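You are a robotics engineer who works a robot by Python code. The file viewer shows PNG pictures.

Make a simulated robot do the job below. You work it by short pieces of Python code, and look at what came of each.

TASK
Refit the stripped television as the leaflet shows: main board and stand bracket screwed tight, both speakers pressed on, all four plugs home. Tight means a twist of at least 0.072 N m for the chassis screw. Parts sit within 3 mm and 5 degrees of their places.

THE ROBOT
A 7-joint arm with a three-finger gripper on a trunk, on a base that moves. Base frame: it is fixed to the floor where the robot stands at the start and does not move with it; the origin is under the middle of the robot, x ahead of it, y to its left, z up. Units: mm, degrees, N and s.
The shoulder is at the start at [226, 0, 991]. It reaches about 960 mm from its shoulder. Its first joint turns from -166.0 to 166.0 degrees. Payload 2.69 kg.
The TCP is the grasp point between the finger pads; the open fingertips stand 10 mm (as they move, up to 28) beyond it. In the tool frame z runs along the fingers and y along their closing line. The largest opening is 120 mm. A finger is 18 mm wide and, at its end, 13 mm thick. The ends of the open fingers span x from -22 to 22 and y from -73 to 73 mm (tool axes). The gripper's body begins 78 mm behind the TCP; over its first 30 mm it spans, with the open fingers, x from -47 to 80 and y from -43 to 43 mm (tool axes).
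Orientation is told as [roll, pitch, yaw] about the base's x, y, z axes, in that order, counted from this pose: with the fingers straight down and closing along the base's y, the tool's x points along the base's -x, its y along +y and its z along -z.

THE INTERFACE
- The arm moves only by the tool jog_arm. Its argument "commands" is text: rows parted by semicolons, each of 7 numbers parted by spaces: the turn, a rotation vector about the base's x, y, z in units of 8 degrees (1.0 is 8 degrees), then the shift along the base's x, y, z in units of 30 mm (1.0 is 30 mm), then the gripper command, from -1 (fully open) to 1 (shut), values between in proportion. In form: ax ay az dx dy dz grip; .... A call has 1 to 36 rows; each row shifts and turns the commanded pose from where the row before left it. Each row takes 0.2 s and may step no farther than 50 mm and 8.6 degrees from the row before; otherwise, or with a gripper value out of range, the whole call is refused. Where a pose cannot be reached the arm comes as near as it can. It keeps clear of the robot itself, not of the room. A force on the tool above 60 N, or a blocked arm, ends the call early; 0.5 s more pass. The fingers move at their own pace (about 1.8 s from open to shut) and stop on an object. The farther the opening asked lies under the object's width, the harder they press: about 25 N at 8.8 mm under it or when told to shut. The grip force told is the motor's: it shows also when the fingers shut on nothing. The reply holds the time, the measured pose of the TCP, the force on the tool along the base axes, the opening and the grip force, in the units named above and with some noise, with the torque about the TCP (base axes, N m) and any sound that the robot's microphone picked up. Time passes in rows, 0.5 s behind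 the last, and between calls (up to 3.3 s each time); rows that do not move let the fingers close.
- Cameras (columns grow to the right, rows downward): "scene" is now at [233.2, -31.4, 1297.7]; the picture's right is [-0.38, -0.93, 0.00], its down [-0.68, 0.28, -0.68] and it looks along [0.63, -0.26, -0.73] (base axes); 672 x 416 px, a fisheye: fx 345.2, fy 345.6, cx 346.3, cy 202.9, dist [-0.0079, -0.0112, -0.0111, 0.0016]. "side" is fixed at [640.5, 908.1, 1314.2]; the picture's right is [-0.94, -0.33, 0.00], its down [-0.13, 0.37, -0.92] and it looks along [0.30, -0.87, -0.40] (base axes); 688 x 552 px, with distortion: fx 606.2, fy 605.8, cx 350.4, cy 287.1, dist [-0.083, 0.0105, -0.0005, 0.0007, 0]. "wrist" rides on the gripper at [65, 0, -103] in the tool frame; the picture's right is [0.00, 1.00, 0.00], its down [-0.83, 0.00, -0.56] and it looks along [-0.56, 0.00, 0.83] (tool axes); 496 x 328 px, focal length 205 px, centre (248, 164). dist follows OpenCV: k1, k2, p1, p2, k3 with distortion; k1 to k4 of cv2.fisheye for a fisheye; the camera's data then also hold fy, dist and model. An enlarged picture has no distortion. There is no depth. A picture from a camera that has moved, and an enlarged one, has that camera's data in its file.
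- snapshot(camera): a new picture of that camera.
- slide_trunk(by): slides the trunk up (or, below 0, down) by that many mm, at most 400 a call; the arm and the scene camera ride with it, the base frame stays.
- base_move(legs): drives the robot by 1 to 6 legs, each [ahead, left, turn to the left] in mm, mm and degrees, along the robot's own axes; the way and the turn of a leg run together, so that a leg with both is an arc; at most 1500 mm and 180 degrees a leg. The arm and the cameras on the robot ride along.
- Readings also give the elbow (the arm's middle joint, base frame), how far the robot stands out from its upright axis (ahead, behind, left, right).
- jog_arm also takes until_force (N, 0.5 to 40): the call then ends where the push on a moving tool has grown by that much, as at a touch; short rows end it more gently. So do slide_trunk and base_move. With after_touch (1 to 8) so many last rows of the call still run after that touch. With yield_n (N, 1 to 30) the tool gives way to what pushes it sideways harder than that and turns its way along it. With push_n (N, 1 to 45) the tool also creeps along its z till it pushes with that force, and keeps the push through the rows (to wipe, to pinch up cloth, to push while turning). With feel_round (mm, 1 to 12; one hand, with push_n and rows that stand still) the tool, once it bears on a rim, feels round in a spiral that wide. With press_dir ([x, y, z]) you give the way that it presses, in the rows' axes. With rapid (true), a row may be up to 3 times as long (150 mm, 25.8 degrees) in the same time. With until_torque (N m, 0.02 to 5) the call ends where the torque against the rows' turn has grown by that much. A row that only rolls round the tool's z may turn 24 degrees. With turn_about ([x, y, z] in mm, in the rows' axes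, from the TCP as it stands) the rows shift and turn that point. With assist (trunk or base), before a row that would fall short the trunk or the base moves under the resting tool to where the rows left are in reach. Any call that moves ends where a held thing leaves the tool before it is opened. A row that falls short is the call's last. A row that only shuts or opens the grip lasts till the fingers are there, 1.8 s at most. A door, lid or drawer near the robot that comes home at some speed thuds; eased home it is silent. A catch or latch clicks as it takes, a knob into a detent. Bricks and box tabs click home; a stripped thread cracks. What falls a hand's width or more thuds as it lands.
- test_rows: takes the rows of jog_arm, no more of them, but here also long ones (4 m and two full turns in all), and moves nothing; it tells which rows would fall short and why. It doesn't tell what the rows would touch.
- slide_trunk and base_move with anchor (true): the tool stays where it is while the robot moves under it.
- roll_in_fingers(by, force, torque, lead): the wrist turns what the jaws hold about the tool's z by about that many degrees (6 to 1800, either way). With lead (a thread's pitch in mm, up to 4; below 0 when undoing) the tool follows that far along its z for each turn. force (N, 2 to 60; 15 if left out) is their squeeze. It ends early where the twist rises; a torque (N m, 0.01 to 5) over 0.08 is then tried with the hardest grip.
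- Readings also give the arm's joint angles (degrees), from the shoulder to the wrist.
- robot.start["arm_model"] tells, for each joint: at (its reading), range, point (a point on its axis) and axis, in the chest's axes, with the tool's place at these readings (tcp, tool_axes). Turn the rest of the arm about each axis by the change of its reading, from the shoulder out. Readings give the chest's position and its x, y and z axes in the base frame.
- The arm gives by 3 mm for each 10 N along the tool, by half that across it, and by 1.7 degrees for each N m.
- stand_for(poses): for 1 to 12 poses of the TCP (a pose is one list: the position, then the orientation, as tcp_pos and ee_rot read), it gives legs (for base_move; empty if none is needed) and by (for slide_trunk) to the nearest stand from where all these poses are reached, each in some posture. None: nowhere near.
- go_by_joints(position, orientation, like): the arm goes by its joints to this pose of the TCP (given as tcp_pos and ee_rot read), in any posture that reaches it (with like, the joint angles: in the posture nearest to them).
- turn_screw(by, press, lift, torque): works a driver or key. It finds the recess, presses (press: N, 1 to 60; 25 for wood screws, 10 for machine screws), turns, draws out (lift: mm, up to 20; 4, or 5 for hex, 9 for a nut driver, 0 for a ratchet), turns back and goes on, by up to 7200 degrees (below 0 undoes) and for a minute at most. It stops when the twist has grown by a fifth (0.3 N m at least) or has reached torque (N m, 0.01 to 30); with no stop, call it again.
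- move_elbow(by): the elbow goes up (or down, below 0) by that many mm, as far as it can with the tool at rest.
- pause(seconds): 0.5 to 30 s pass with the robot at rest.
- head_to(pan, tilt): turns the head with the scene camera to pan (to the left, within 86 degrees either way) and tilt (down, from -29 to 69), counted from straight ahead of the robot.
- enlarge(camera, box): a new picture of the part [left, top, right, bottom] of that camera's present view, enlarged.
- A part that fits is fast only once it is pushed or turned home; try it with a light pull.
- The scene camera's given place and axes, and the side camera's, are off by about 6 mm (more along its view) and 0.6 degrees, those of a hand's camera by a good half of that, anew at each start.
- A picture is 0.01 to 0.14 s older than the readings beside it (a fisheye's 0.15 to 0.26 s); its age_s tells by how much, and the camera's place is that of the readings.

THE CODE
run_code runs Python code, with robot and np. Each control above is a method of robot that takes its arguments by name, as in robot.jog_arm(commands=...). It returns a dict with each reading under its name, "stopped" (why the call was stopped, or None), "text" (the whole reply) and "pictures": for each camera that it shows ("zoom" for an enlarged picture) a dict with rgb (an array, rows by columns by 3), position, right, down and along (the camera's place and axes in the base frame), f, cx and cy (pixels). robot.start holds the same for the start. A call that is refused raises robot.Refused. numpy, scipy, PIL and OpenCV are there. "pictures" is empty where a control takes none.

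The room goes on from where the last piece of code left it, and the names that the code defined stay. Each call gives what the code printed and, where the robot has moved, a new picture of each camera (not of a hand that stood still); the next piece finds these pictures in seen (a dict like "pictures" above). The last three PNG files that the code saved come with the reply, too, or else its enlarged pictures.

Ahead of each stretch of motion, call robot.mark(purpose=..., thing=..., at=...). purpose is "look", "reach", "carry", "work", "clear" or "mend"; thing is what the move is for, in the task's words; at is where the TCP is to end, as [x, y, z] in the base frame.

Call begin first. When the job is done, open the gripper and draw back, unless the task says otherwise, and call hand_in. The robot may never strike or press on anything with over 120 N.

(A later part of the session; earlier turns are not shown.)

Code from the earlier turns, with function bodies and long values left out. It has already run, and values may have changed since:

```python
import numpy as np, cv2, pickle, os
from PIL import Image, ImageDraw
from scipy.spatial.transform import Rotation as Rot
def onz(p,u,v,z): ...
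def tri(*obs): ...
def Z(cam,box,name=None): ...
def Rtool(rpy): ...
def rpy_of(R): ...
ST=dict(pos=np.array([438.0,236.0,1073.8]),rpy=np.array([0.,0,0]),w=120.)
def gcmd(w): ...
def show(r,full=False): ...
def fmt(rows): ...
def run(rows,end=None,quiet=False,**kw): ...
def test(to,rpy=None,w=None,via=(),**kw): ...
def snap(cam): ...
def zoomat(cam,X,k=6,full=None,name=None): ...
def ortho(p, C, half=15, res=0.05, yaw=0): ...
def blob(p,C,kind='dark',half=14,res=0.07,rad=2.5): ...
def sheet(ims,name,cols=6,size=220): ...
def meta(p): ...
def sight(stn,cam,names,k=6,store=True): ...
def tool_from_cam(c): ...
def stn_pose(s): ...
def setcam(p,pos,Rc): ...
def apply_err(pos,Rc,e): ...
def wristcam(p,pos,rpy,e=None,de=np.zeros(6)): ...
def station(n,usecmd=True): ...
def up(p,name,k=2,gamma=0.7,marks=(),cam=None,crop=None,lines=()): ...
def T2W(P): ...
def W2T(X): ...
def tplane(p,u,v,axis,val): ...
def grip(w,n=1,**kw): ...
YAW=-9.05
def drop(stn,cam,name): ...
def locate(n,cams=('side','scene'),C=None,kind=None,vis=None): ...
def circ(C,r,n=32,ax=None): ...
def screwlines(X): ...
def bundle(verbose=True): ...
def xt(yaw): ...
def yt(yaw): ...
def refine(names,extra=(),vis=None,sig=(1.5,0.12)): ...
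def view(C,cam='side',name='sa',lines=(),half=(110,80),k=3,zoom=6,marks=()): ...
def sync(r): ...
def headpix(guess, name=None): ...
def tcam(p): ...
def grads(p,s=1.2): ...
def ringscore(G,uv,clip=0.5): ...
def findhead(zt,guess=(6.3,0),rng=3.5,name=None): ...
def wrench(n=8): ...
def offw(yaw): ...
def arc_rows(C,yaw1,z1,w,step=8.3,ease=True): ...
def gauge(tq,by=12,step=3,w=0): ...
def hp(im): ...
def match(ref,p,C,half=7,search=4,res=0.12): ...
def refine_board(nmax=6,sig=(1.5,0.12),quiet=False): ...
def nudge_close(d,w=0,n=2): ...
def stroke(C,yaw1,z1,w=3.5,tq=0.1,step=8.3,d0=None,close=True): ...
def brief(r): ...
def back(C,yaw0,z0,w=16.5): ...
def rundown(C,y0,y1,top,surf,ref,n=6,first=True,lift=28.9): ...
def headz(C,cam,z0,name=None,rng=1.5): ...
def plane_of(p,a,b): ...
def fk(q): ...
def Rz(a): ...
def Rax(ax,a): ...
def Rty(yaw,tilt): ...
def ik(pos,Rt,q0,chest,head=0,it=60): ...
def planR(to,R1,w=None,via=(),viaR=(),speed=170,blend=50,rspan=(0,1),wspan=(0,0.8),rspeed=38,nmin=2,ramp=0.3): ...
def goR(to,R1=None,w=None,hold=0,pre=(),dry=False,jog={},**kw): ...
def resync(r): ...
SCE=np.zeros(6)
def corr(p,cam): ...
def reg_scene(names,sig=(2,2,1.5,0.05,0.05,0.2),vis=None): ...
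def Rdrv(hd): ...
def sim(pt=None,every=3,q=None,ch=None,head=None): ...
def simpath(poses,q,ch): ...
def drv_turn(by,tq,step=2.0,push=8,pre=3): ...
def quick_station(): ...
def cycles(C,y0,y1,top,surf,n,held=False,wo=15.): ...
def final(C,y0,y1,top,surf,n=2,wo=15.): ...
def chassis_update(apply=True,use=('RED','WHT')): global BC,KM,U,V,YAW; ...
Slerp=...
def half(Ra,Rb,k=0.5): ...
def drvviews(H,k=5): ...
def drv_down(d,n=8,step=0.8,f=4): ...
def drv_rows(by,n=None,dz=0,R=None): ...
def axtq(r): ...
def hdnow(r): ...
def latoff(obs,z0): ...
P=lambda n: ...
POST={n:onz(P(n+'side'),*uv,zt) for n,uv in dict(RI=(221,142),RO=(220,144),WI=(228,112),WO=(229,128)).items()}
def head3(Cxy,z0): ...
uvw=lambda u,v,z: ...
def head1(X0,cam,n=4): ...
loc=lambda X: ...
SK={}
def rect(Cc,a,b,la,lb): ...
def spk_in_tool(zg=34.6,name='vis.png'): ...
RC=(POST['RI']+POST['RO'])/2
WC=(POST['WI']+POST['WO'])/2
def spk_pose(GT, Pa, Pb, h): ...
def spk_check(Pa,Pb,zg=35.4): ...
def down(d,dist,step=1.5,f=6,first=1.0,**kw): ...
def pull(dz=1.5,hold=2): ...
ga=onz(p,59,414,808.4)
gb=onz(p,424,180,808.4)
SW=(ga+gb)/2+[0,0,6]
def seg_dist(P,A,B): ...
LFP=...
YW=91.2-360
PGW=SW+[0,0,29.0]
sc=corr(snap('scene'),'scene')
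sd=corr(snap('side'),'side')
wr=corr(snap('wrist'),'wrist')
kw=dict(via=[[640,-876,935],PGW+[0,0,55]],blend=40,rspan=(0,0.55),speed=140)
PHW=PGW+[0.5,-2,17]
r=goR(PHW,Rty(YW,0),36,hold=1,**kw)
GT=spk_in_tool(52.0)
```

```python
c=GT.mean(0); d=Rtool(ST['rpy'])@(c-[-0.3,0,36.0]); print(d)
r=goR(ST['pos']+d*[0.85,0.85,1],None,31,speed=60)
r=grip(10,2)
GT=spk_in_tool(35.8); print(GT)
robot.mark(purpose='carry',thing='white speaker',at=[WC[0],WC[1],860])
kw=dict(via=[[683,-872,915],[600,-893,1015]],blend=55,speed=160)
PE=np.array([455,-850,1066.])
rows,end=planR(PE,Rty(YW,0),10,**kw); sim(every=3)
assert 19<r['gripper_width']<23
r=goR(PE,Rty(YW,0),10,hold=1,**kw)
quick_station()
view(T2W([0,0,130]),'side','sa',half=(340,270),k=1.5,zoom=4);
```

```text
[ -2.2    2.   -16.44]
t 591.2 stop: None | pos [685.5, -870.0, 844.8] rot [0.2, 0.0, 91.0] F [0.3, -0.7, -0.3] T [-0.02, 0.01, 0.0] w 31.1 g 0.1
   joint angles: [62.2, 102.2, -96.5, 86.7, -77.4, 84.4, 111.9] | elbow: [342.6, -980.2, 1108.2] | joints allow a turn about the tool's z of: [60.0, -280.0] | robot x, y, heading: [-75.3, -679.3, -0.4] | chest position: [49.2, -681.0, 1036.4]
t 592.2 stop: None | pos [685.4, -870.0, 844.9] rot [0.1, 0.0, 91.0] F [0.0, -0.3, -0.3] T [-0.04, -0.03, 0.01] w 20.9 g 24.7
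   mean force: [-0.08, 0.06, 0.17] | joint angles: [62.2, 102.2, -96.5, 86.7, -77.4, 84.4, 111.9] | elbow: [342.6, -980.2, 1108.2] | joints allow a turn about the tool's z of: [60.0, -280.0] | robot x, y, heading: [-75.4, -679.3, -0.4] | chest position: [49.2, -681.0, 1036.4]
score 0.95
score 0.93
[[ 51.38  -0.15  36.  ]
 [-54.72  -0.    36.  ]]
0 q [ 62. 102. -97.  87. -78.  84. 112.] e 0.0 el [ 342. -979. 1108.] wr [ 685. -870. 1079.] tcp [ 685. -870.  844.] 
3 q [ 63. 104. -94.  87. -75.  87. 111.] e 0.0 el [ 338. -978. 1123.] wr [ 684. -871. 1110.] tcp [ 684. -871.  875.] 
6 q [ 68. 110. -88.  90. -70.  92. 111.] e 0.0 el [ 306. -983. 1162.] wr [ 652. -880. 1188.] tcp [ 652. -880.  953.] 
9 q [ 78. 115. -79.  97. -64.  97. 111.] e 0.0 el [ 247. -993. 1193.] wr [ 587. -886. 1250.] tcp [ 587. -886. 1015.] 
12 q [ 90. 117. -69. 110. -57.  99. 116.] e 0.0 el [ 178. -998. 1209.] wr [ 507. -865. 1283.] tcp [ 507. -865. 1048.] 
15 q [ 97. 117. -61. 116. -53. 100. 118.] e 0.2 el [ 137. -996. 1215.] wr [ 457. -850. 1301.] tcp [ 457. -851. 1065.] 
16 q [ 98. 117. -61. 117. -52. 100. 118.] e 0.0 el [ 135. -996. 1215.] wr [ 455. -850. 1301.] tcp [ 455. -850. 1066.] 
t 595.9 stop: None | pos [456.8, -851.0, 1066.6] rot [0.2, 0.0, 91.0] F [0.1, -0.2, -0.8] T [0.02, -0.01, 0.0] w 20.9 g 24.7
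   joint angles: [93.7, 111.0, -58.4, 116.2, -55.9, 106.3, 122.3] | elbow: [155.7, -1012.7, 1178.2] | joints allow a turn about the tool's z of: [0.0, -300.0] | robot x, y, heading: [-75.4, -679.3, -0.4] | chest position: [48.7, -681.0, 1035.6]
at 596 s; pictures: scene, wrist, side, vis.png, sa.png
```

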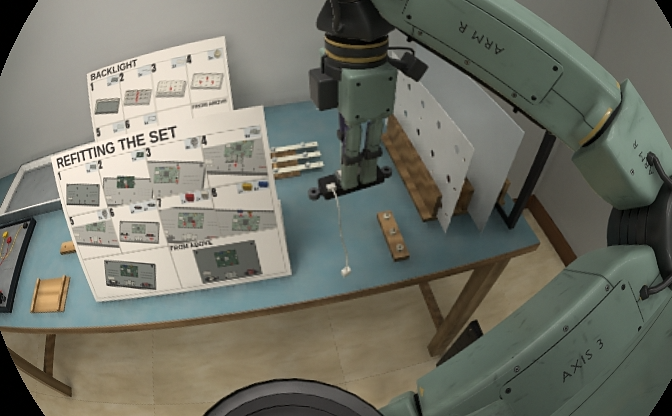

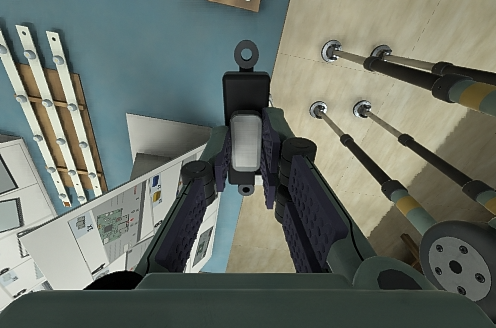

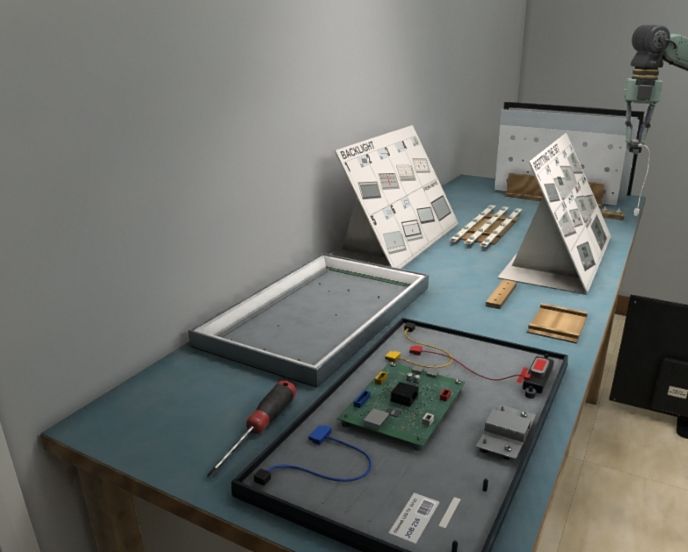

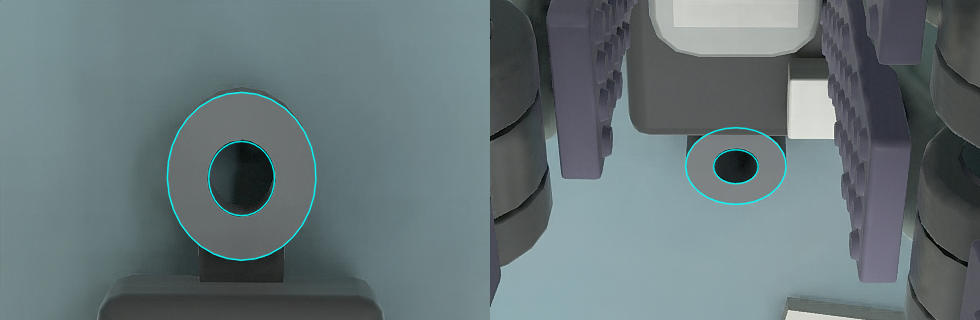

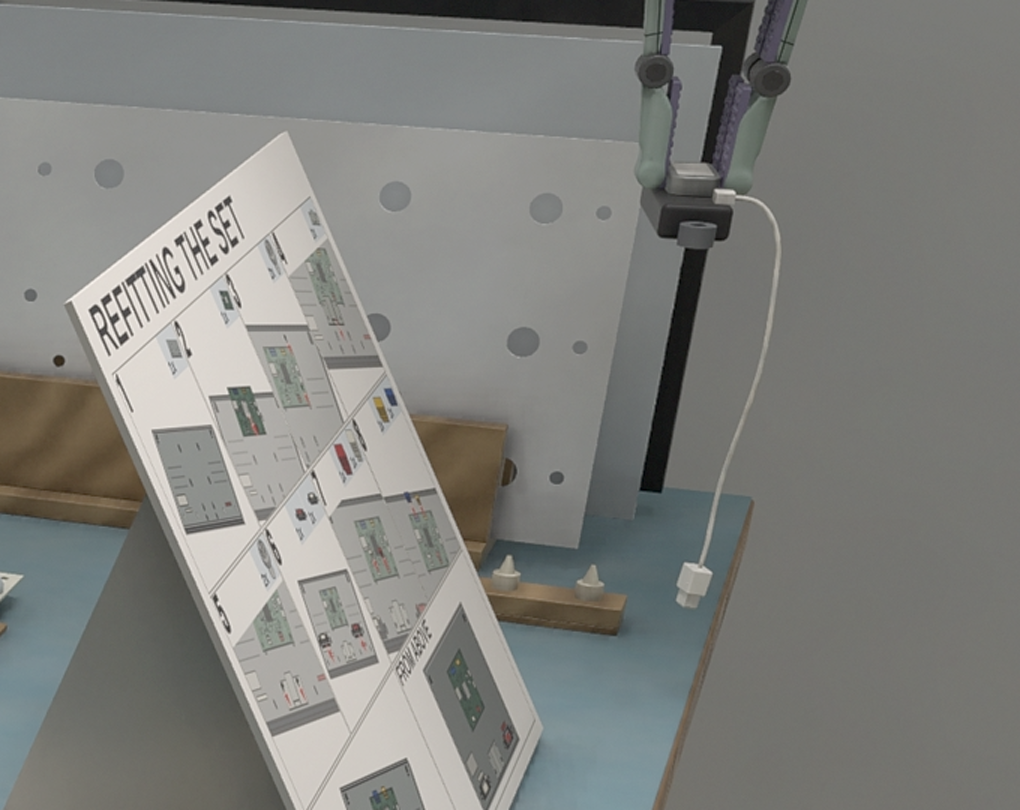

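```python
def ikpath(q,A,B,ch,n=8):
    sl=Slerp([0,1],Rot.from_matrix([A[1],B[1]]))
    for k in np.linspace(0,1,n): q,e,el,wr=ik(A[0]+(B[0]-A[0])*k,sl(k).as_matrix(),q,ch)
    return q,e,el,wr
PP=np.array([-6.5,0,24.])
for bx,by in [(170,20),(200,0),(130,0),(200,40)]:
    ch=np.array([bx+125.5,by-2,1035.]); print('base',bx,by)
    A=(np.array([800,200,900.]),Rty(-99,0)); q,_,_,_=ik(*A,[50,103,-85,115,-75,88,-10],ch)
    qq,e,el,wr=ikpath(q,A,(np.r_[WC[:2],860],Rty(-99,0)),ch); print('  spk',qq.round(0),round(e,1),el.round(0))
    for n,(u,v) in dict(red=(30,-155),white=(30,150),yellow=(62,-116),blue=(60,113)).items():
        B=(uvw(u,v,844),Rty(YAW,0)); qq,e,el,wr=ikpath(q,A,B,ch); d=np.linalg.norm(LFP-el,axis=1).min()
        s='  %-6s pick %s %.1f el %s lf %d'%(n,qq.round(0),e,el.round(0),d)
        for t in (40,50):
            R=Rty(YAW,t); Cc=(uvw(SK[n]['u']-16,SK[n]['v'],845)-R@PP,R); q2,e,el,wr=ikpath(qq,B,Cc,ch); s+='\n        t%d %s %.1f el %s lf %d'%(t,q2.round(0),e,el.round(0),np.linalg.norm(LFP-el,axis=1).min())
        print(s)
```

```text
base 170 20
  spk [  3. 105. -92. 109. -76.  83.  24.] 0.0 [ 745.   35. 1128.]
  red    pick [  57.   95.  -86.  120.  -84.   91. -107.] 0.2 el [ 623. -262. 1067.] lf 116
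        t40 [  34.   90.  -88.   99.  -51.  102. -101.] 0.0 el [ 714. -153. 1036.] lf 204
        t50 [  32.   88.  -91.   92.  -44.  105. -104.] 0.0 el [ 720. -141. 1022.] lf 217
  white  pick [  8.  97. -90.  87. -83.  90. -92.] 0.2 el [ 755.    1. 1076.] lf 363
        t40 [ 24.  87. -85.  92. -53. 102. -97.] 0.0 el [ 739.  -95. 1021.] lf 266
        t50 [  22.   85.  -87.   84.  -47.  106. -100.] 0.0 el [ 741.  -83. 1003.] lf 279
  yellow pick [  49.   95.  -87.  112.  -84.   91. -107.] 0.2 el [ 659. -228. 1069.] lf 134
        t40 [  26.   92.  -91.   75.  -52.  109. -116.] 0.0 el [ 735. -105. 1049.] lf 255
        t50 [  21.   92.  -96.   65.  -44.  114. -120.] 0.0 el [ 743.  -80. 1045.] lf 281
  blue   pick [ 13.  96. -90.  87. -84.  90. -97.] 0.2 el [ 752.  -31. 1075.] lf 331
        t40 [  16.   91.  -89.   67.  -54.  110. -113.] 0.0 el [ 751.  -50. 1040.] lf 312
        t50 [  12.   91.  -95.   56.  -44.  115. -119.] 0.2 el [ 755.  -22. 1037.] lf 340
base 200 0
  spk [ -1. 106. -92. 110. -76.  83.  29.] 0.0 [ 771.   41. 1132.]
  red    pick [  56.   95.  -85.  125.  -83.   91. -101.] 0.2 el [ 655. -280. 1067.] lf 86
        t40 [ 33.  89. -87. 104. -51.  99. -96.] 0.0 el [ 746. -170. 1029.] lf 195
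        t50 [ 32.  86. -89.  97. -44. 102. -99.] 0.0 el [ 750. -161. 1012.] lf 207
  white  pick [  6.  97. -90.  90. -83.  90. -88.] 0.2 el [ 785.   -7. 1078.] lf 361
        t40 [ 23.  86. -85.  96. -53.  99. -92.] 0.0 el [ 770. -109. 1014.] lf 261
        t50 [ 22.  83. -86.  90. -47. 103. -95.] 0.0 el [ 771. -101.  995.] lf 272
  yellow pick [  48.   95.  -86.  117.  -84.   91. -102.] 0.2 el [ 691. -245. 1070.] lf 113
        t40 [  27.   91.  -89.   82.  -52.  107. -110.] 0.0 el [ 763. -131. 1043.] lf 236
        t50 [  23.   90.  -93.   73.  -44.  112. -113.] 0.0 el [ 770. -112. 1033.] lf 257
  blue   pick [ 12.  97. -90.  91. -83.  90. -92.] 0.2 el [ 783.  -42. 1076.] lf 327
        t40 [  17.   90.  -87.   74.  -53.  107. -108.] 0.0 el [ 780.  -75. 1034.] lf 295
        t50 [  14.   88.  -90.   65.  -46.  112. -111.] 0.0 el [ 783.  -55. 1022.] lf 316
base 130 0
  spk [  1. 104. -93. 101. -77.  85.  18.] 0.0 [ 706.   30. 1119.]
  red    pick [  50.   95.  -87.  112.  -84.   91. -109.] 0.2 el [ 612. -255. 1070.] lf 128
        t40 [  28.   91.  -89.   88.  -51.  104. -105.] 0.0 el [ 691. -138. 1040.] lf 217
        t50 [  25.   89.  -91.   80.  -44.  108. -108.] 0.0 el [ 696. -123. 1027.] lf 232
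  white  pick [  3.  96. -91.  74. -84.  90. -99.] 0.0 el [ 715.   16. 1073.] lf 374
        t40 [  18.   88.  -86.   80.  -54.  105. -102.] 0.0 el [ 709.  -78. 1026.] lf 278
        t50 [  15.   86.  -87.   72.  -47.  110. -105.] 0.0 el [ 711.  -62. 1011.] lf 294
  yellow pick [  42.   96.  -88.  103.  -84.   91. -110.] 0.1 el [ 644. -218. 1071.] lf 148
        t40 [  17.   93.  -93.   60.  -53.  112. -122.] 0.0 el [ 709.  -75. 1053.] lf 282
        t50 [   9.   99. -116.   47.  -30.  115. -134.] 0.2 el [ 714.  -27. 1077.] lf 331
  blue   pick [   8.   96.  -91.   75.  -84.   91. -103.] 0.3 el [ 715.  -14. 1072.] lf 344
        t40 [   7.   92.  -91.   49.  -54.  114. -121.] 0.0 el [ 717.  -11. 1045.] lf 346
        t50 [  -8.  102. -147.   32.   -5.  115. -143.] 8.5 el [ 708.   66. 1081.] lf 424
base 200 40
  spk [  5. 106. -91. 116. -76.  82.  29.] 0.0 [ 773.   42. 1136.]
  red    pick [  62.   94.  -85.  126.  -84.   92. -107.] 0.3 el [ 625. -263. 1062.] lf 112
        t40 [ 39.  90. -88. 106. -50. 100. -99.] 0.0 el [ 728. -161. 1034.] lf 199
        t50 [  37.   88.  -91.  100.  -44.  104. -102.] 0.0 el [ 734. -151. 1019.] lf 211
  white  pick [ 13.  97. -90.  96. -83.  90. -88.] 0.2 el [ 782.   -6. 1077.] lf 361
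        t40 [ 29.  87. -85. 100. -52. 100. -94.] 0.0 el [ 758. -104. 1018.] lf 262
        t50 [ 27.  84. -87.  93. -46. 104. -97.] 0.0 el [760. -95. 999.] lf 273
  yellow pick [  54.   95.  -86.  118.  -84.   92. -106.] 0.2 el [ 665. -231. 1066.] lf 129
        t40 [  32.   92.  -90.   84.  -52.  108. -112.] 0.0 el [ 751. -120. 1047.] lf 243
        t50 [  28.   91.  -94.   75.  -44.  112. -116.] 0.0 el [ 760. -100. 1040.] lf 265
  blue   pick [ 18.  96. -89.  96. -84.  90. -93.] 0.2 el [ 776.  -40. 1076.] lf 327
        t40 [  23.   90.  -88.   78.  -53.  108. -109.] 0.0 el [ 771.  -68. 1037.] lf 299
        t50 [  19.   89.  -91.   68.  -46.  113. -113.] 0.0 el [ 777.  -48. 1027.] lf 320
at 596 s; pictures: none, as the robot has not moved
```

```python
r=robot.base_move(legs=[[-4,560,0],[270,204,0]]); show(r); resync(r); ST['w']=10
quick_station()
try: reg_scene(['WHT'])
except Exception as e: print(e)
pa=view(T2W([0,0,130]),'side','sa',half=(340,270),k=1.5,zoom=3)
pb=view(T2W([-30,30,200]),'scene','sb',half=(300,200),k=1.5,zoom=3)
```

```text
t 605.4 stop: None | pos [726.0, -67.8, 1065.3] rot [0.0, 0.0, 91.2] F [0.4, -0.6, -0.9] T [-0.01, 0.01, -0.04] w 20.9 g 24.9
   joint angles: [91.9, 108.3, -57.1, 116.3, -57.4, 109.0, 124.1] | elbow: [435.4, -236.5, 1169.4] | robot x, y, heading: [189.6, 97.5, 0.3] | chest position: [317.4, 99.6, 1034.8]
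scene reg [ 0.02  0.23  0.08  0.   -0.    0.01] res [-0. -0.]
at 607 s; pictures: scene, wrist, side, sa.png, sb.png
```

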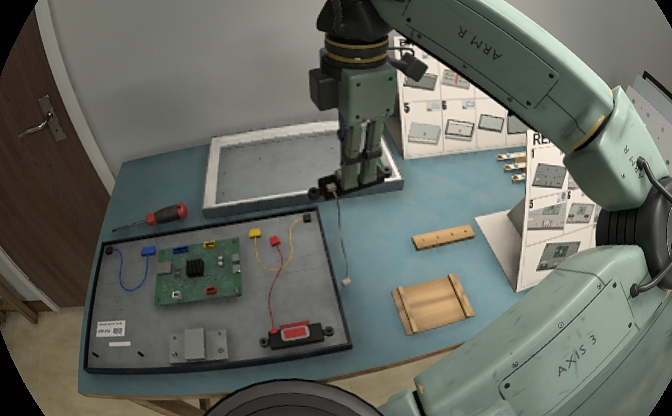

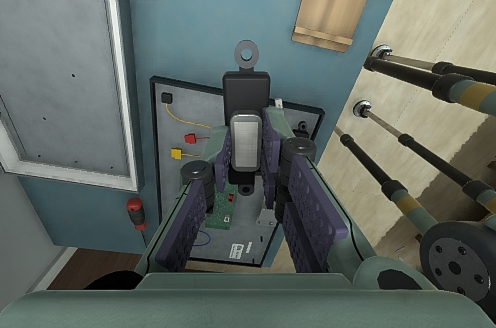

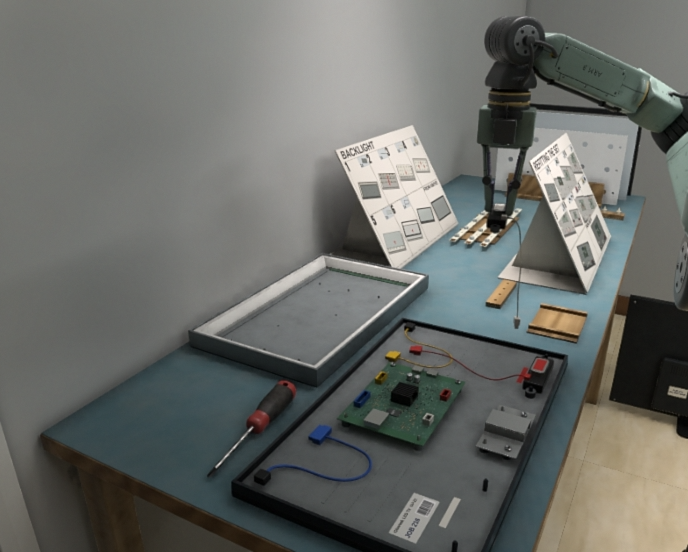

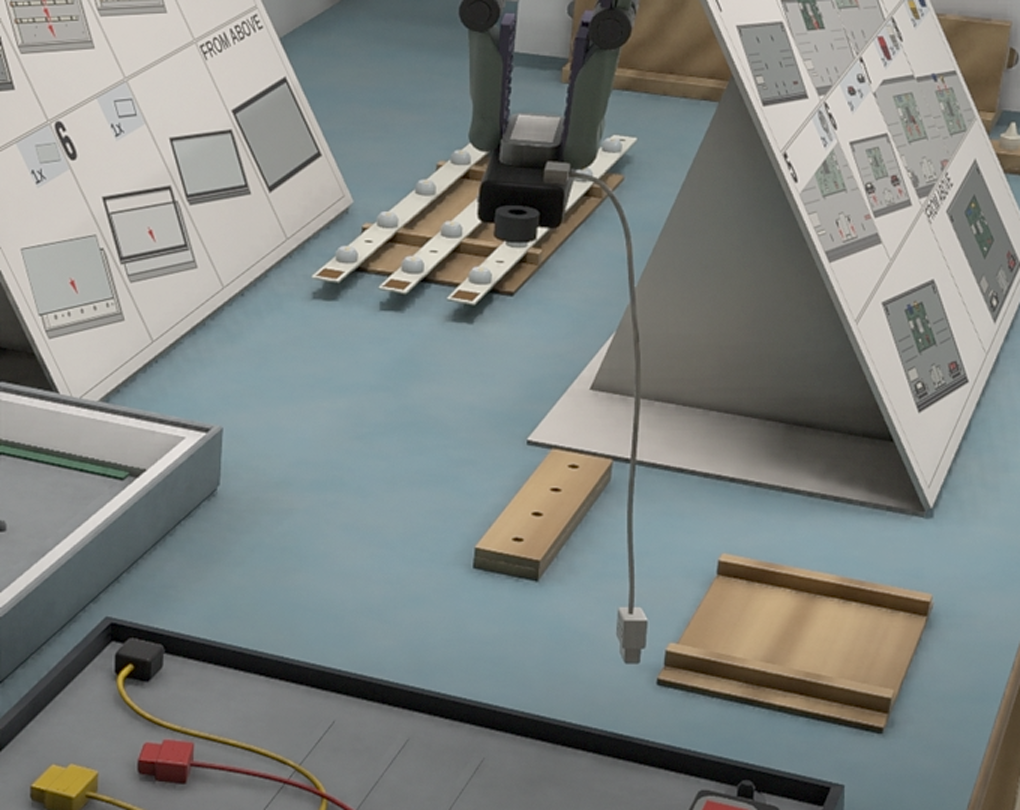

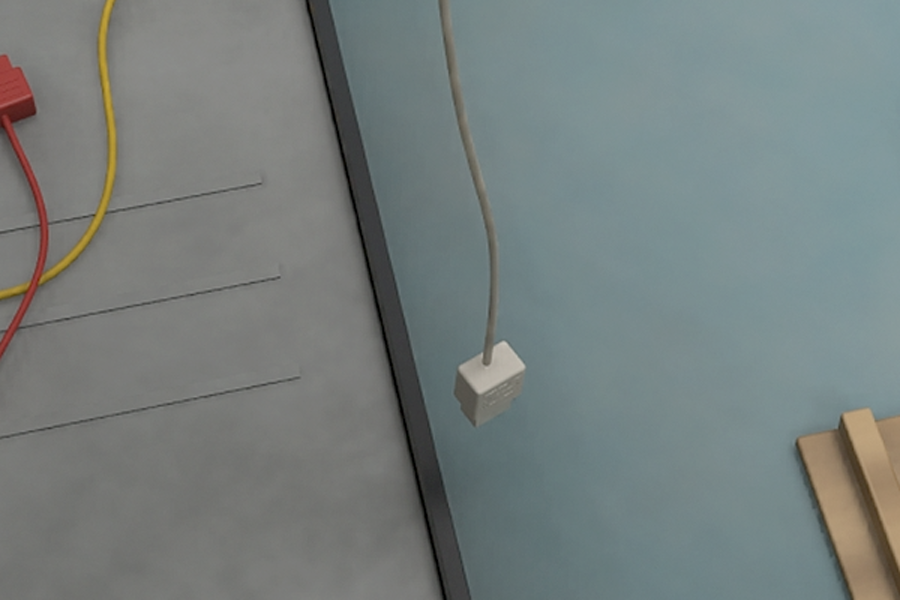

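```python
X,res=tri((pa,632,612),(pb,488,362)); pt=W2T(X)+[0,0,21]; print(X,res,pt)
GT=spk_in_tool(36); print(GT)
pb2=corr(zoomat('scene',uvw(0,160,816),3,corr(snap('scene'),'scene')),'scene')
im,G=ortho(pb2,uvw(-20,150,817),(130,110),0.3,YAW); Image.fromarray((255*(im/255.)**0.7).astype(np.uint8)).save('o.png')
PH,RH,yw=spk_pose(GT,POST['WO'],POST['WI'],19); print(PH,yw,loc(PH))
ST['pos']=T2W([0,0,0]); ST['rpy']=np.array([0.1,0,91.2])
ut,vt=50-pt[1],147-pt[0]; zt_=815.3+pt[2]
kw=dict(via=[[800,60,1090],uvw(ut+4,vt-25,1086),uvw(ut+3,vt,zt_+25),uvw(ut-6,vt,zt_-6),uvw(-98,172,zt_-58),PH+[0,0,35]],viaR=[Rty(-185,0)],rspan=(0,0.5),blend=35,speed=130,ramp=0.12,rspeed=42)
rows,end=planR(PH,RH,10,**kw); sim(pt,3); goR(PH,RH,10,dry=True,**kw)
```

```text
[672.48 -38.07 869.97] [1.75, 1.75] [-30.21  52.93 216.1 ]
score 0.84
score 0.91
[[ 51.39  -0.1   36.06]
 [-54.7   -0.05  36.06]]
[683.45 391.82 878.36] -99.10026217230927 [-152.79  166.54  878.36]
0 q [ 92. 108. -57. 116. -57. 109. 124.] e 0.0 el [ 437. -236. 1166.] wr [ 727.  -67. 1300.] tcp [ 726.  -67. 1065.] [672. -38. 849.]
3 q [ 89. 108. -57. 116. -57. 109. 120.] e 0.1 el [ 453. -235. 1166.] wr [ 734.  -54. 1303.] tcp [ 734.  -54. 1068.] [677. -32. 852.]
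6 q [ 81. 108. -57. 114. -58. 111. 104.] e 0.0 el [ 502. -226. 1167.] wr [ 758.  -13. 1311.] tcp [ 757.  -14. 1076.] [696. -15. 859.]
9 q [ 71. 109. -57. 110. -59. 112.  86.] e 0.0 el [ 556. -206. 1169.] wr [ 784.   32. 1320.] tcp [ 783.   31. 1084.] [728.   5. 868.]
12 q [ 62. 109. -58. 108. -60. 113.  68.] e 0.0 el [ 603. -179. 1170.] wr [ 802.   80. 1325.] tcp [ 802.   80. 1089.] [763.  33. 873.]
15 q [ 53. 109. -58. 106. -61. 113.  50.] e 0.0 el [ 644. -149. 1167.] wr [ 808.  133. 1324.] tcp [ 808.  133. 1089.] [793.  74. 873.]
18 q [ 44. 108. -59. 104. -62. 114.  32.] e 0.0 el [ 681. -111. 1165.] wr [ 814.  185. 1324.] tcp [ 814.  185. 1088.] [825. 125. 872.]
21 q [ 35. 108. -60. 101. -65. 114.  12.] e 0.0 el [ 711.  -68. 1163.] wr [ 820.  238. 1323.] tcp [ 820.  238. 1088.] [855. 188. 871.]
24 q [ 27. 108. -62.  96. -67. 114.  -2.] e 0.0 el [ 733.  -21. 1163.] wr [ 826.  290. 1322.] tcp [ 826.  290. 1087.] [873. 252. 871.]
27 q [ 18. 109. -65.  90. -70. 114.  -0.] e 0.0 el [ 748.   27. 1163.] wr [ 832.  342. 1319.] tcp [ 832.  342. 1084.] [879. 304. 868.]
30 q [ 13. 104. -67.  90. -75. 113.   2.] e 0.0 el [ 762.   55. 1137.] wr [ 834.  378. 1284.] tcp [ 834.  378. 1049.] [881. 340. 833.]
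33 q [ 14.  99. -66.  99. -76. 111.   9.] e 0.0 el [ 769.   50. 1106.] wr [ 801.  382. 1245.] tcp [ 801.  382. 1010.] [848. 344. 794.]
36 q [ 13.  96. -66. 108. -76. 110.  18.] e 0.0 el [ 772.   51. 1085.] wr [ 756.  387. 1218.] tcp [756. 387. 983.] [803. 349. 767.]
39 q [ 13.  92. -68. 116. -78. 109.  25.] e 0.0 el [ 775.   55. 1061.] wr [ 716.  390. 1184.] tcp [716. 390. 949.] [763. 352. 733.]
42 q [ 12.  88. -71. 122. -82. 107.  30.] e 0.0 el [ 777.   59. 1031.] wr [ 687.  392. 1142.] tcp [687. 392. 907.] [735. 353. 690.]
45 q [ 12.  85. -74. 124. -85. 106.  30.] e 0.0 el [ 776.   57. 1012.] wr [ 683.  392. 1115.] tcp [683. 392. 879.] [731. 354. 663.]
46 q [ 12.  85. -74. 124. -86. 106.  30.] e 0.0 el [ 776.   57. 1011.] wr [ 683.  392. 1114.] tcp [683. 392. 878.] [731. 354. 662.]
46 every row is in reach
at 607 s; pictures: scene, wrist, side, vis.png, o.png
```

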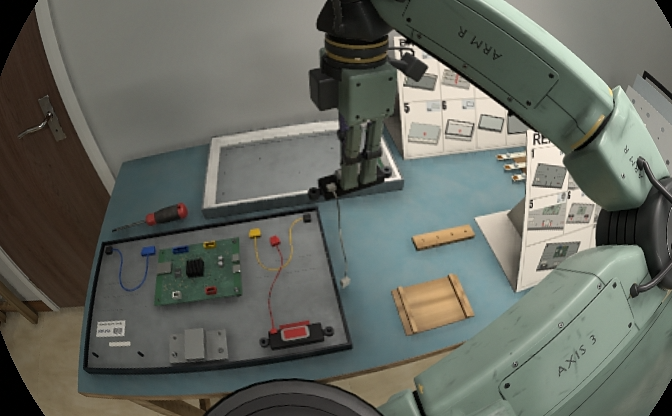

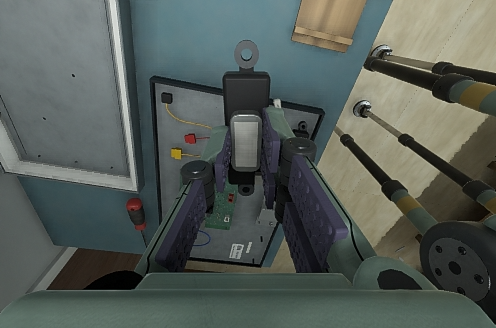

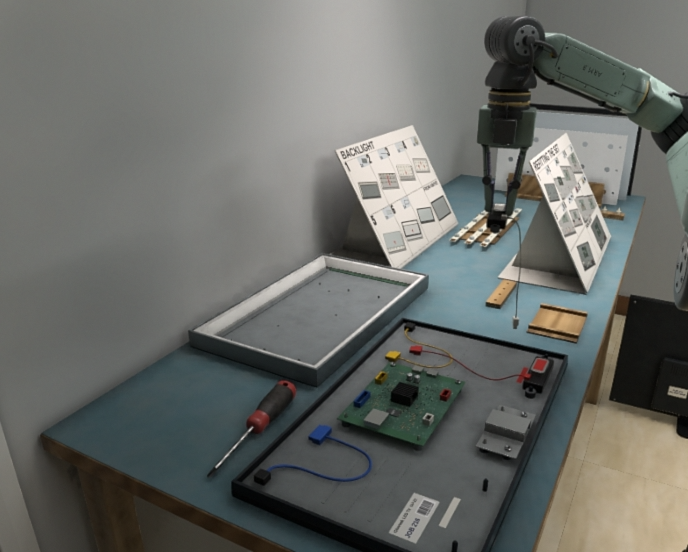

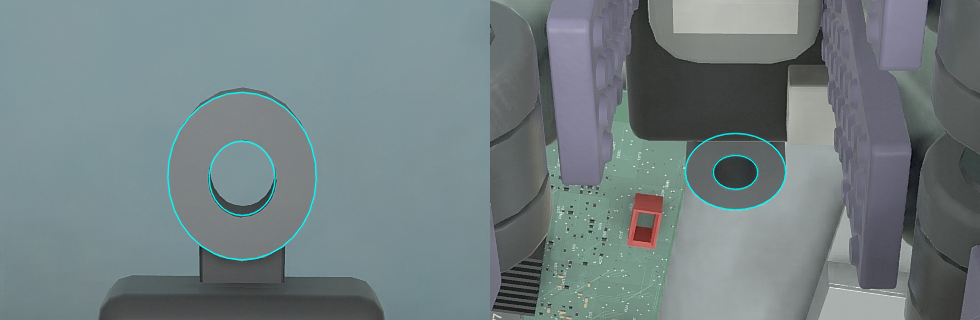

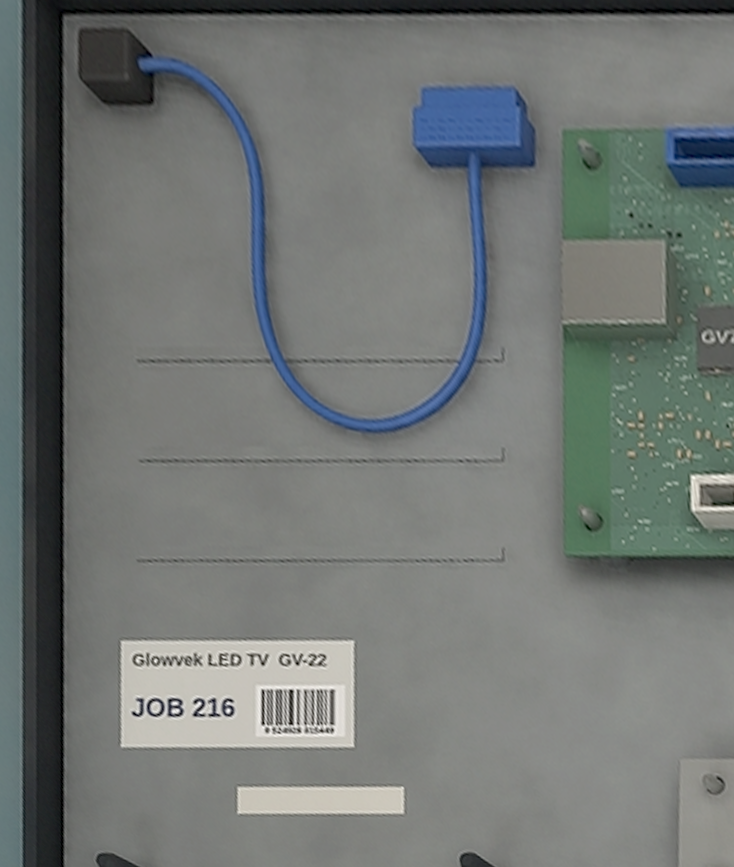

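```python
ut,vt=48-pt[1],149-pt[0]
PM=uvw(ut+2,vt,1062)
r=goR(PM,RH,10,via=[[800,60,1088],uvw(ut+3,vt-35,1086)],viaR=[Rty(-185,0)],rspan=(0,0.92),blend=40,speed=150,ramp=0.3,rspeed=42)
quick_station(); refine_board()
Xp=T2W(pt-[0,0,21])
pa=view(Xp,'side','sa',half=(200,160),k=2,zoom=4,marks=[Xp]); pb=view(Xp,'wrist','sb',half=(200,160),k=2,zoom=3,marks=[Xp])
```

```text
t 613.5 stop: None | pos [833.9, 379.9, 1061.9] rot [-0.1, 0.2, -99.0] F [-0.7, 0.2, -0.2] T [0.02, -0.01, -0.01] w 20.9 g 25.2
   joint angles: [14.0, 110.2, -70.6, 88.2, -69.1, 108.6, 0.4] | elbow: [748.8, 53.3, 1168.2] | joints allow a turn about the tool's z of: [170.0, -170.0] | robot x, y, heading: [190.0, 97.8, 0.3] | chest position: [317.7, 99.8, 1035.3]
refined 1 pos [ 833.6   380.14 1062.91] de [-0.52 -0.15  0.27 -0.01  0.02 -0.01] rms 0.0
at 616 s; pictures: scene, wrist, side, sa.png, sb.png
```

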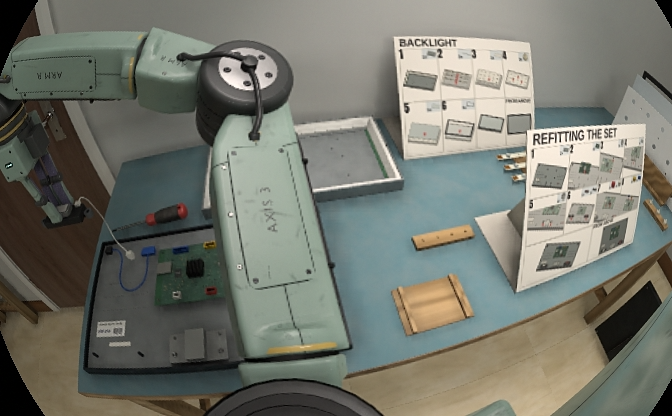

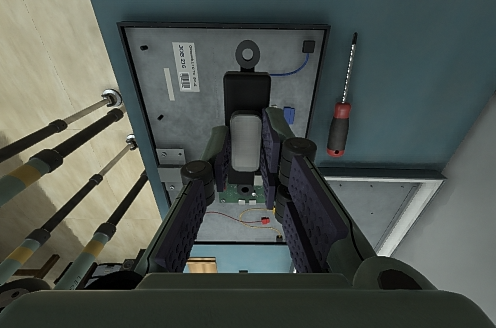

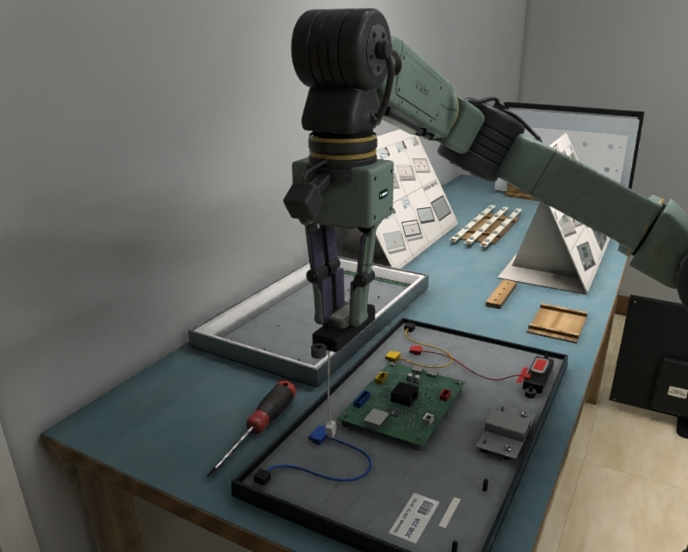

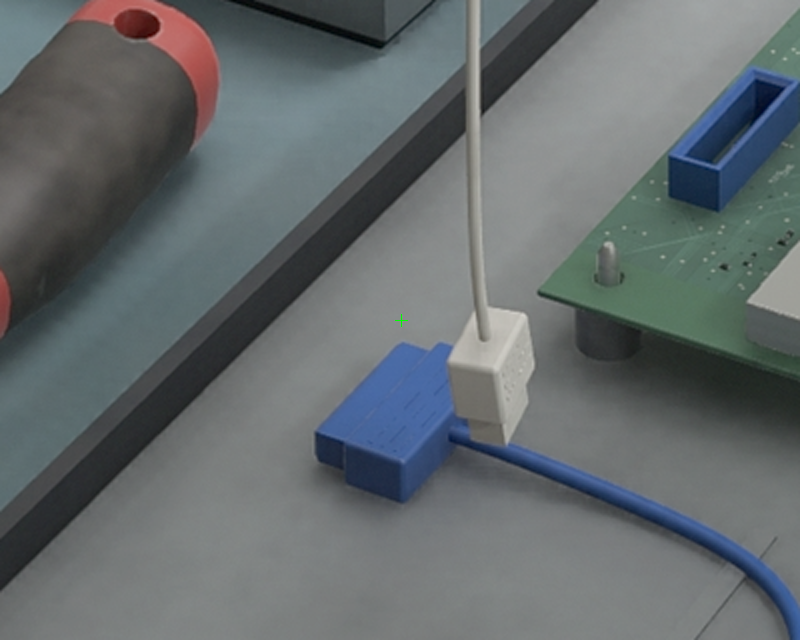

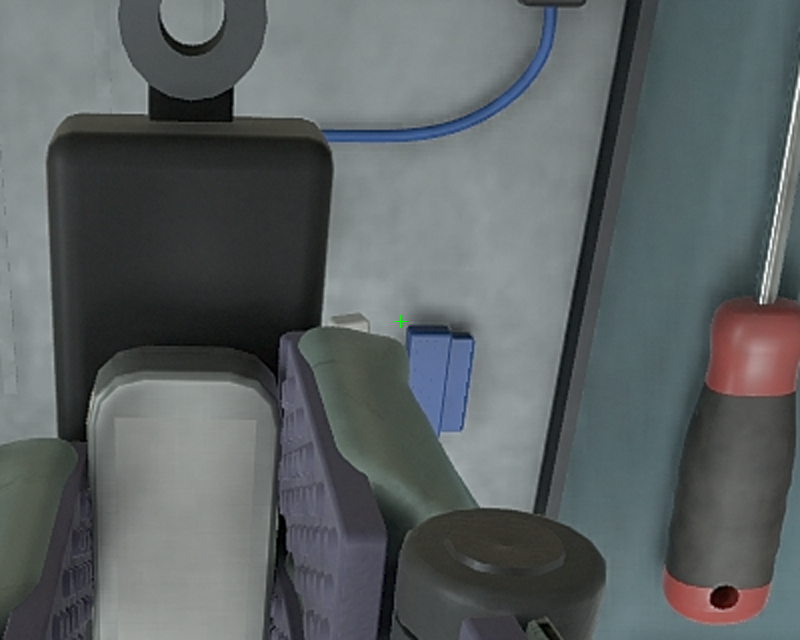

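```python
ut+=5
r=goR(PH,RH,10,via=[uvw(ut-4,vt+2,zt_-5),uvw(-99,172,zt_-58),PH+[0,0,35]],blend=30,speed=110,ramp=0.2,hold=1)
GT,W=spk_check(POST['WO'],POST['WI'],36.0)
pa=view(WC+[0,0,5],'side','sa',half=(250,250),k=2,zoom=6,lines=[[POST[n],POST[n]+[0,0,W[0][2]-830.85]] for n in ('WI','WO')])
pb=view(WC+[0,0,5],'scene','sb',half=(330,200),k=2,zoom=4,lines=[[POST[n],POST[n]+[0,0,W[0][2]-830.85]] for n in ('WI','WO')]);
```

```text
t 618.6 stop: None | pos [684.4, 391.1, 877.3] rot [-0.1, 0.1, -99.0] F [-0.8, 0.2, -0.4] T [0.02, 0.02, 0.02] w 20.9 g 24.7
   joint angles: [15.7, 99.8, -82.4, 123.7, -77.5, 90.7, 27.8] | elbow: [765.0, 36.6, 1099.6] | joints allow a turn about the tool's z of: [150.0, -200.0] | robot x, y, heading: [190.0, 97.8, 0.3] | chest position: [317.7, 99.8, 1034.9]
refined 1 pos [684.9  390.61 878.25] de [ 0.26 -0.29  0.81 -0.02 -0.02  0.  ] rms 0.0
score 0.81
score 0.92
G [[51.4, 0.6, 35.98], [-54.68, -0.85, 35.98]]
off [array([ 1.88, -1.22, 11.54]), array([ 0.77, -0.96, 11.29])] h [19.09 18.84]
at 620 s; pictures: scene, wrist, side, vis.png, sa.png, sb.png
```

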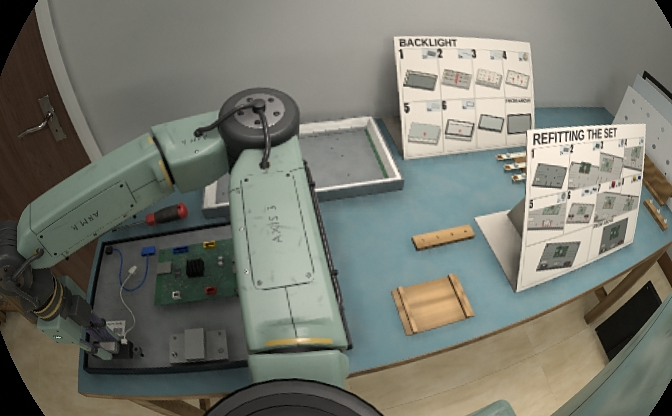

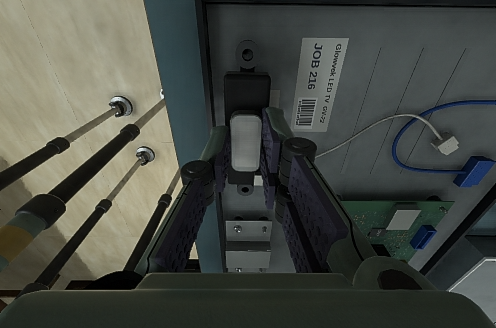

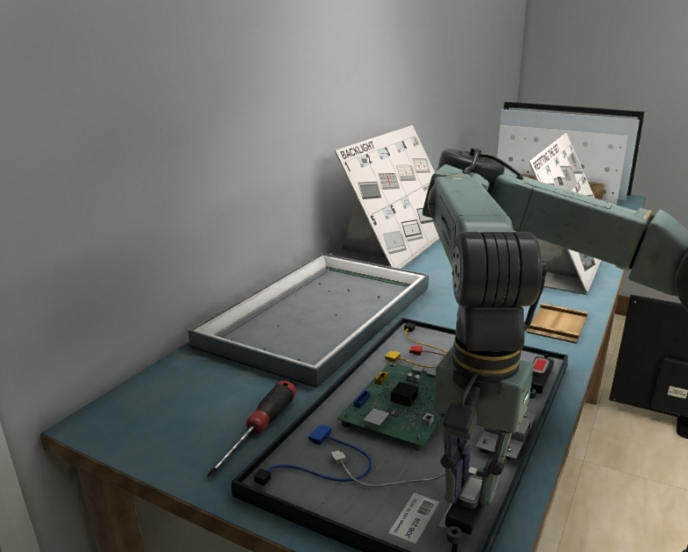

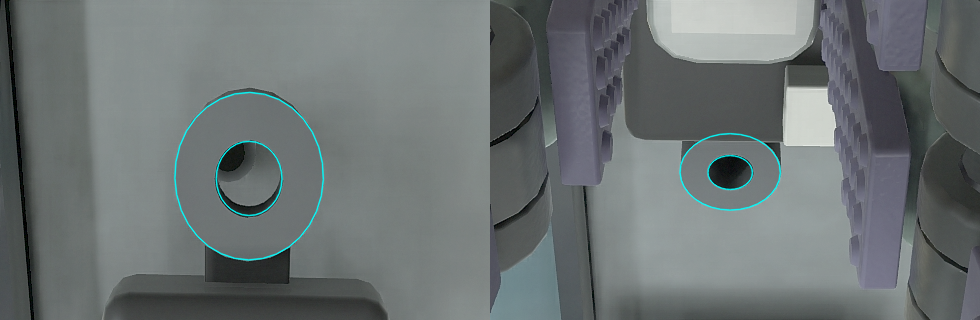

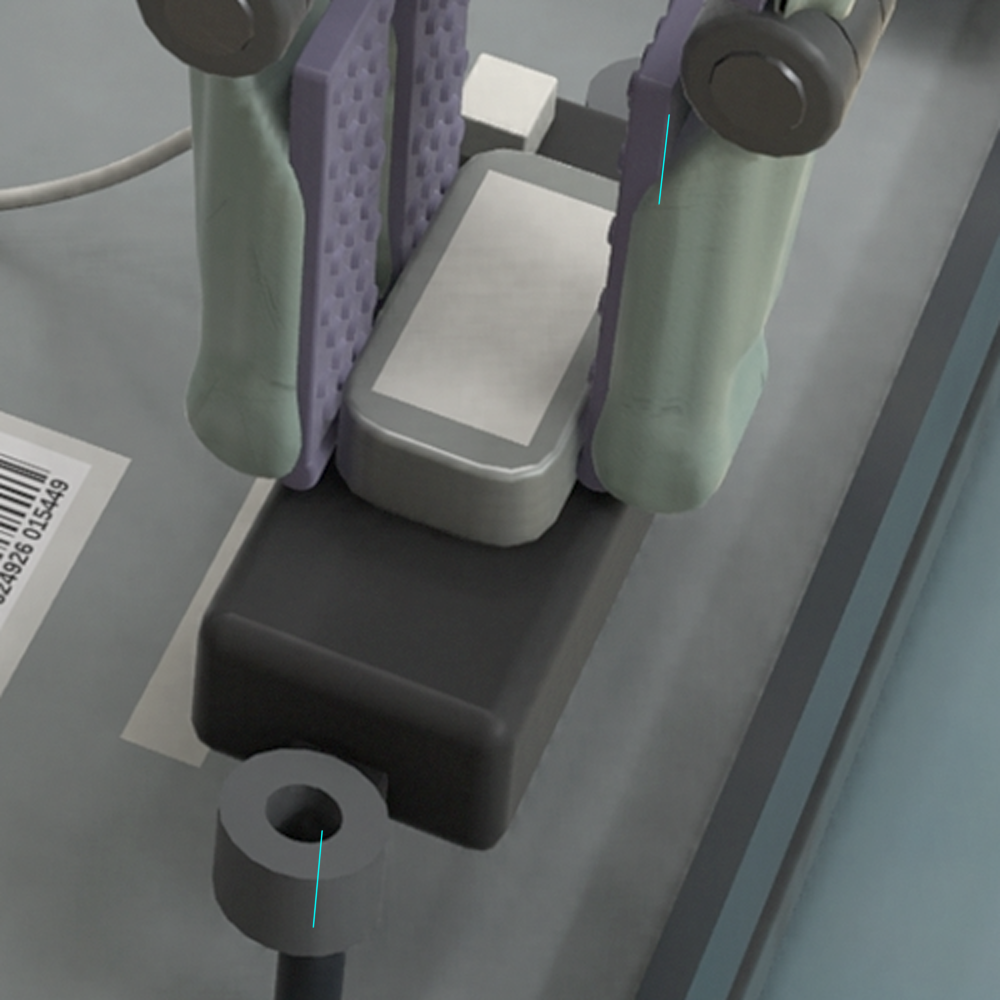

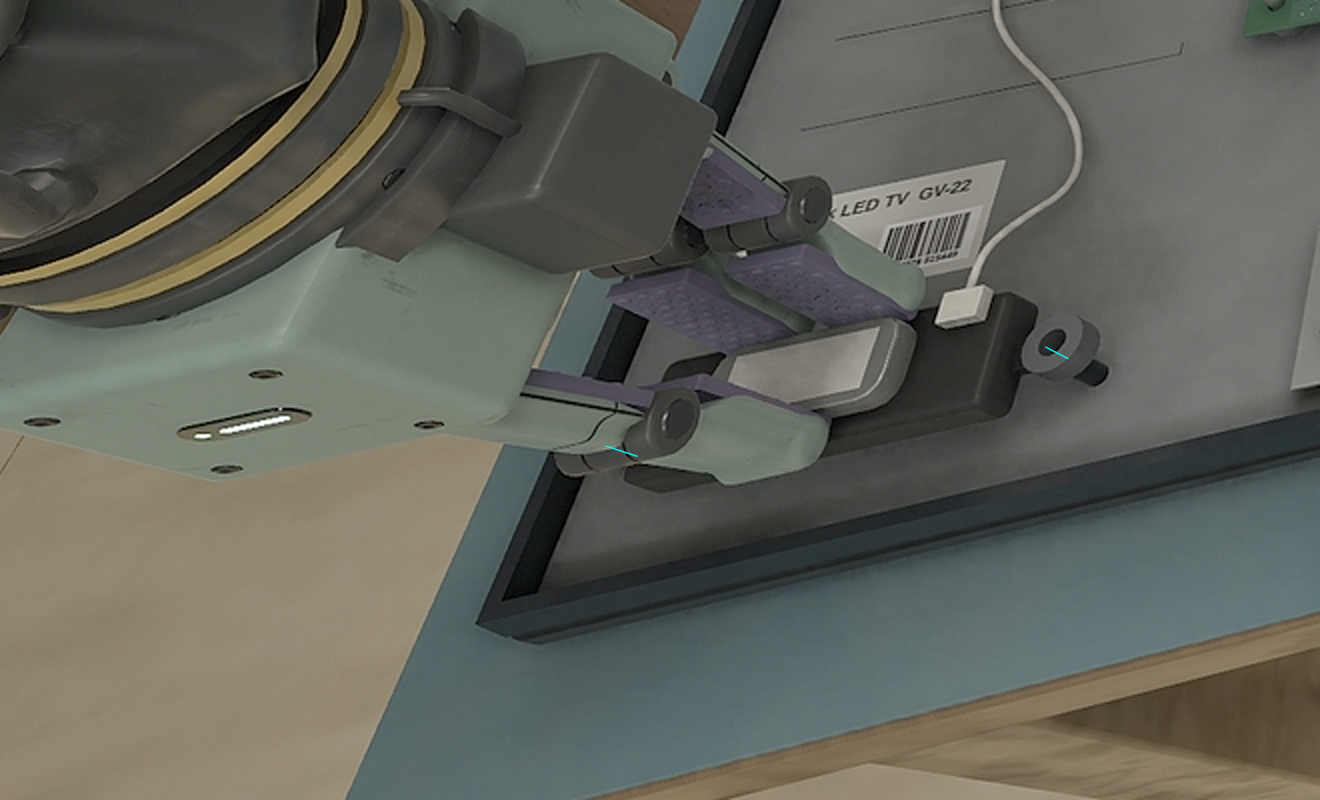

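```python
robot.mark(purpose='work',thing='white speaker',at=[WC[0],WC[1],860.5])
g=gcmd(10)
rows=[np.r_[0,0,0.6/8,np.array([-1.25,1.05,-1.0])/30,g]]+[np.r_[0,0,0,0,0,-1.6/30,g]]*13
r=run(rows,dict(pos=ST['pos']+sum(x[3:6] for x in rows)*30,rpy=ST['rpy']+[0,0,0.6]),until_force=7)
GT2,W=spk_check(POST['WO'],POST['WI'],36.0)
view(WC+[0,0,-5],'side','sa',half=(270,270),k=1.5,zoom=5)
view(WC+[0,0,-5],'scene','sb',half=(330,200),k=1.5,zoom=5);
```

```text
t 623.0 stop: stopped in row 14: the force on the tool changed by as much as was asked; the commanded pose now lies on the row's line, as far along as the tool got | pos [682.9, 392.0, 860.9] rot [-0.2, 0.2, -98.6] F [-0.9, -0.7, -0.6] T [-0.05, 0.0, -0.03] w 20.9 g 24.8
   joint angles: [15.2, 98.8, -84.6, 124.2, -79.6, 89.3, 27.9] | elbow: [768.1, 40.9, 1092.7] | joints allow a turn about the tool's z of: [150.0, -200.0] | robot x, y, heading: [190.0, 97.8, 0.3] | chest position: [317.7, 99.8, 1034.9] | heard: snap | stopped in row 14: the force on the tool changed by as much as was asked; the commanded pose now lies on the row's line, as far along as the tool got
no patch
score 0.76
score 0.73
G [[51.27, 0.55, 36.26], [-54.83, -0.7, 36.26]]
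off [array([-0.33, -0.37, -6.68]), array([-0.36, -0.3 , -6.92])] h [0.87 0.63]
at 623 s; pictures: scene, wrist, side, vis.png, sa.png, sb.png
```

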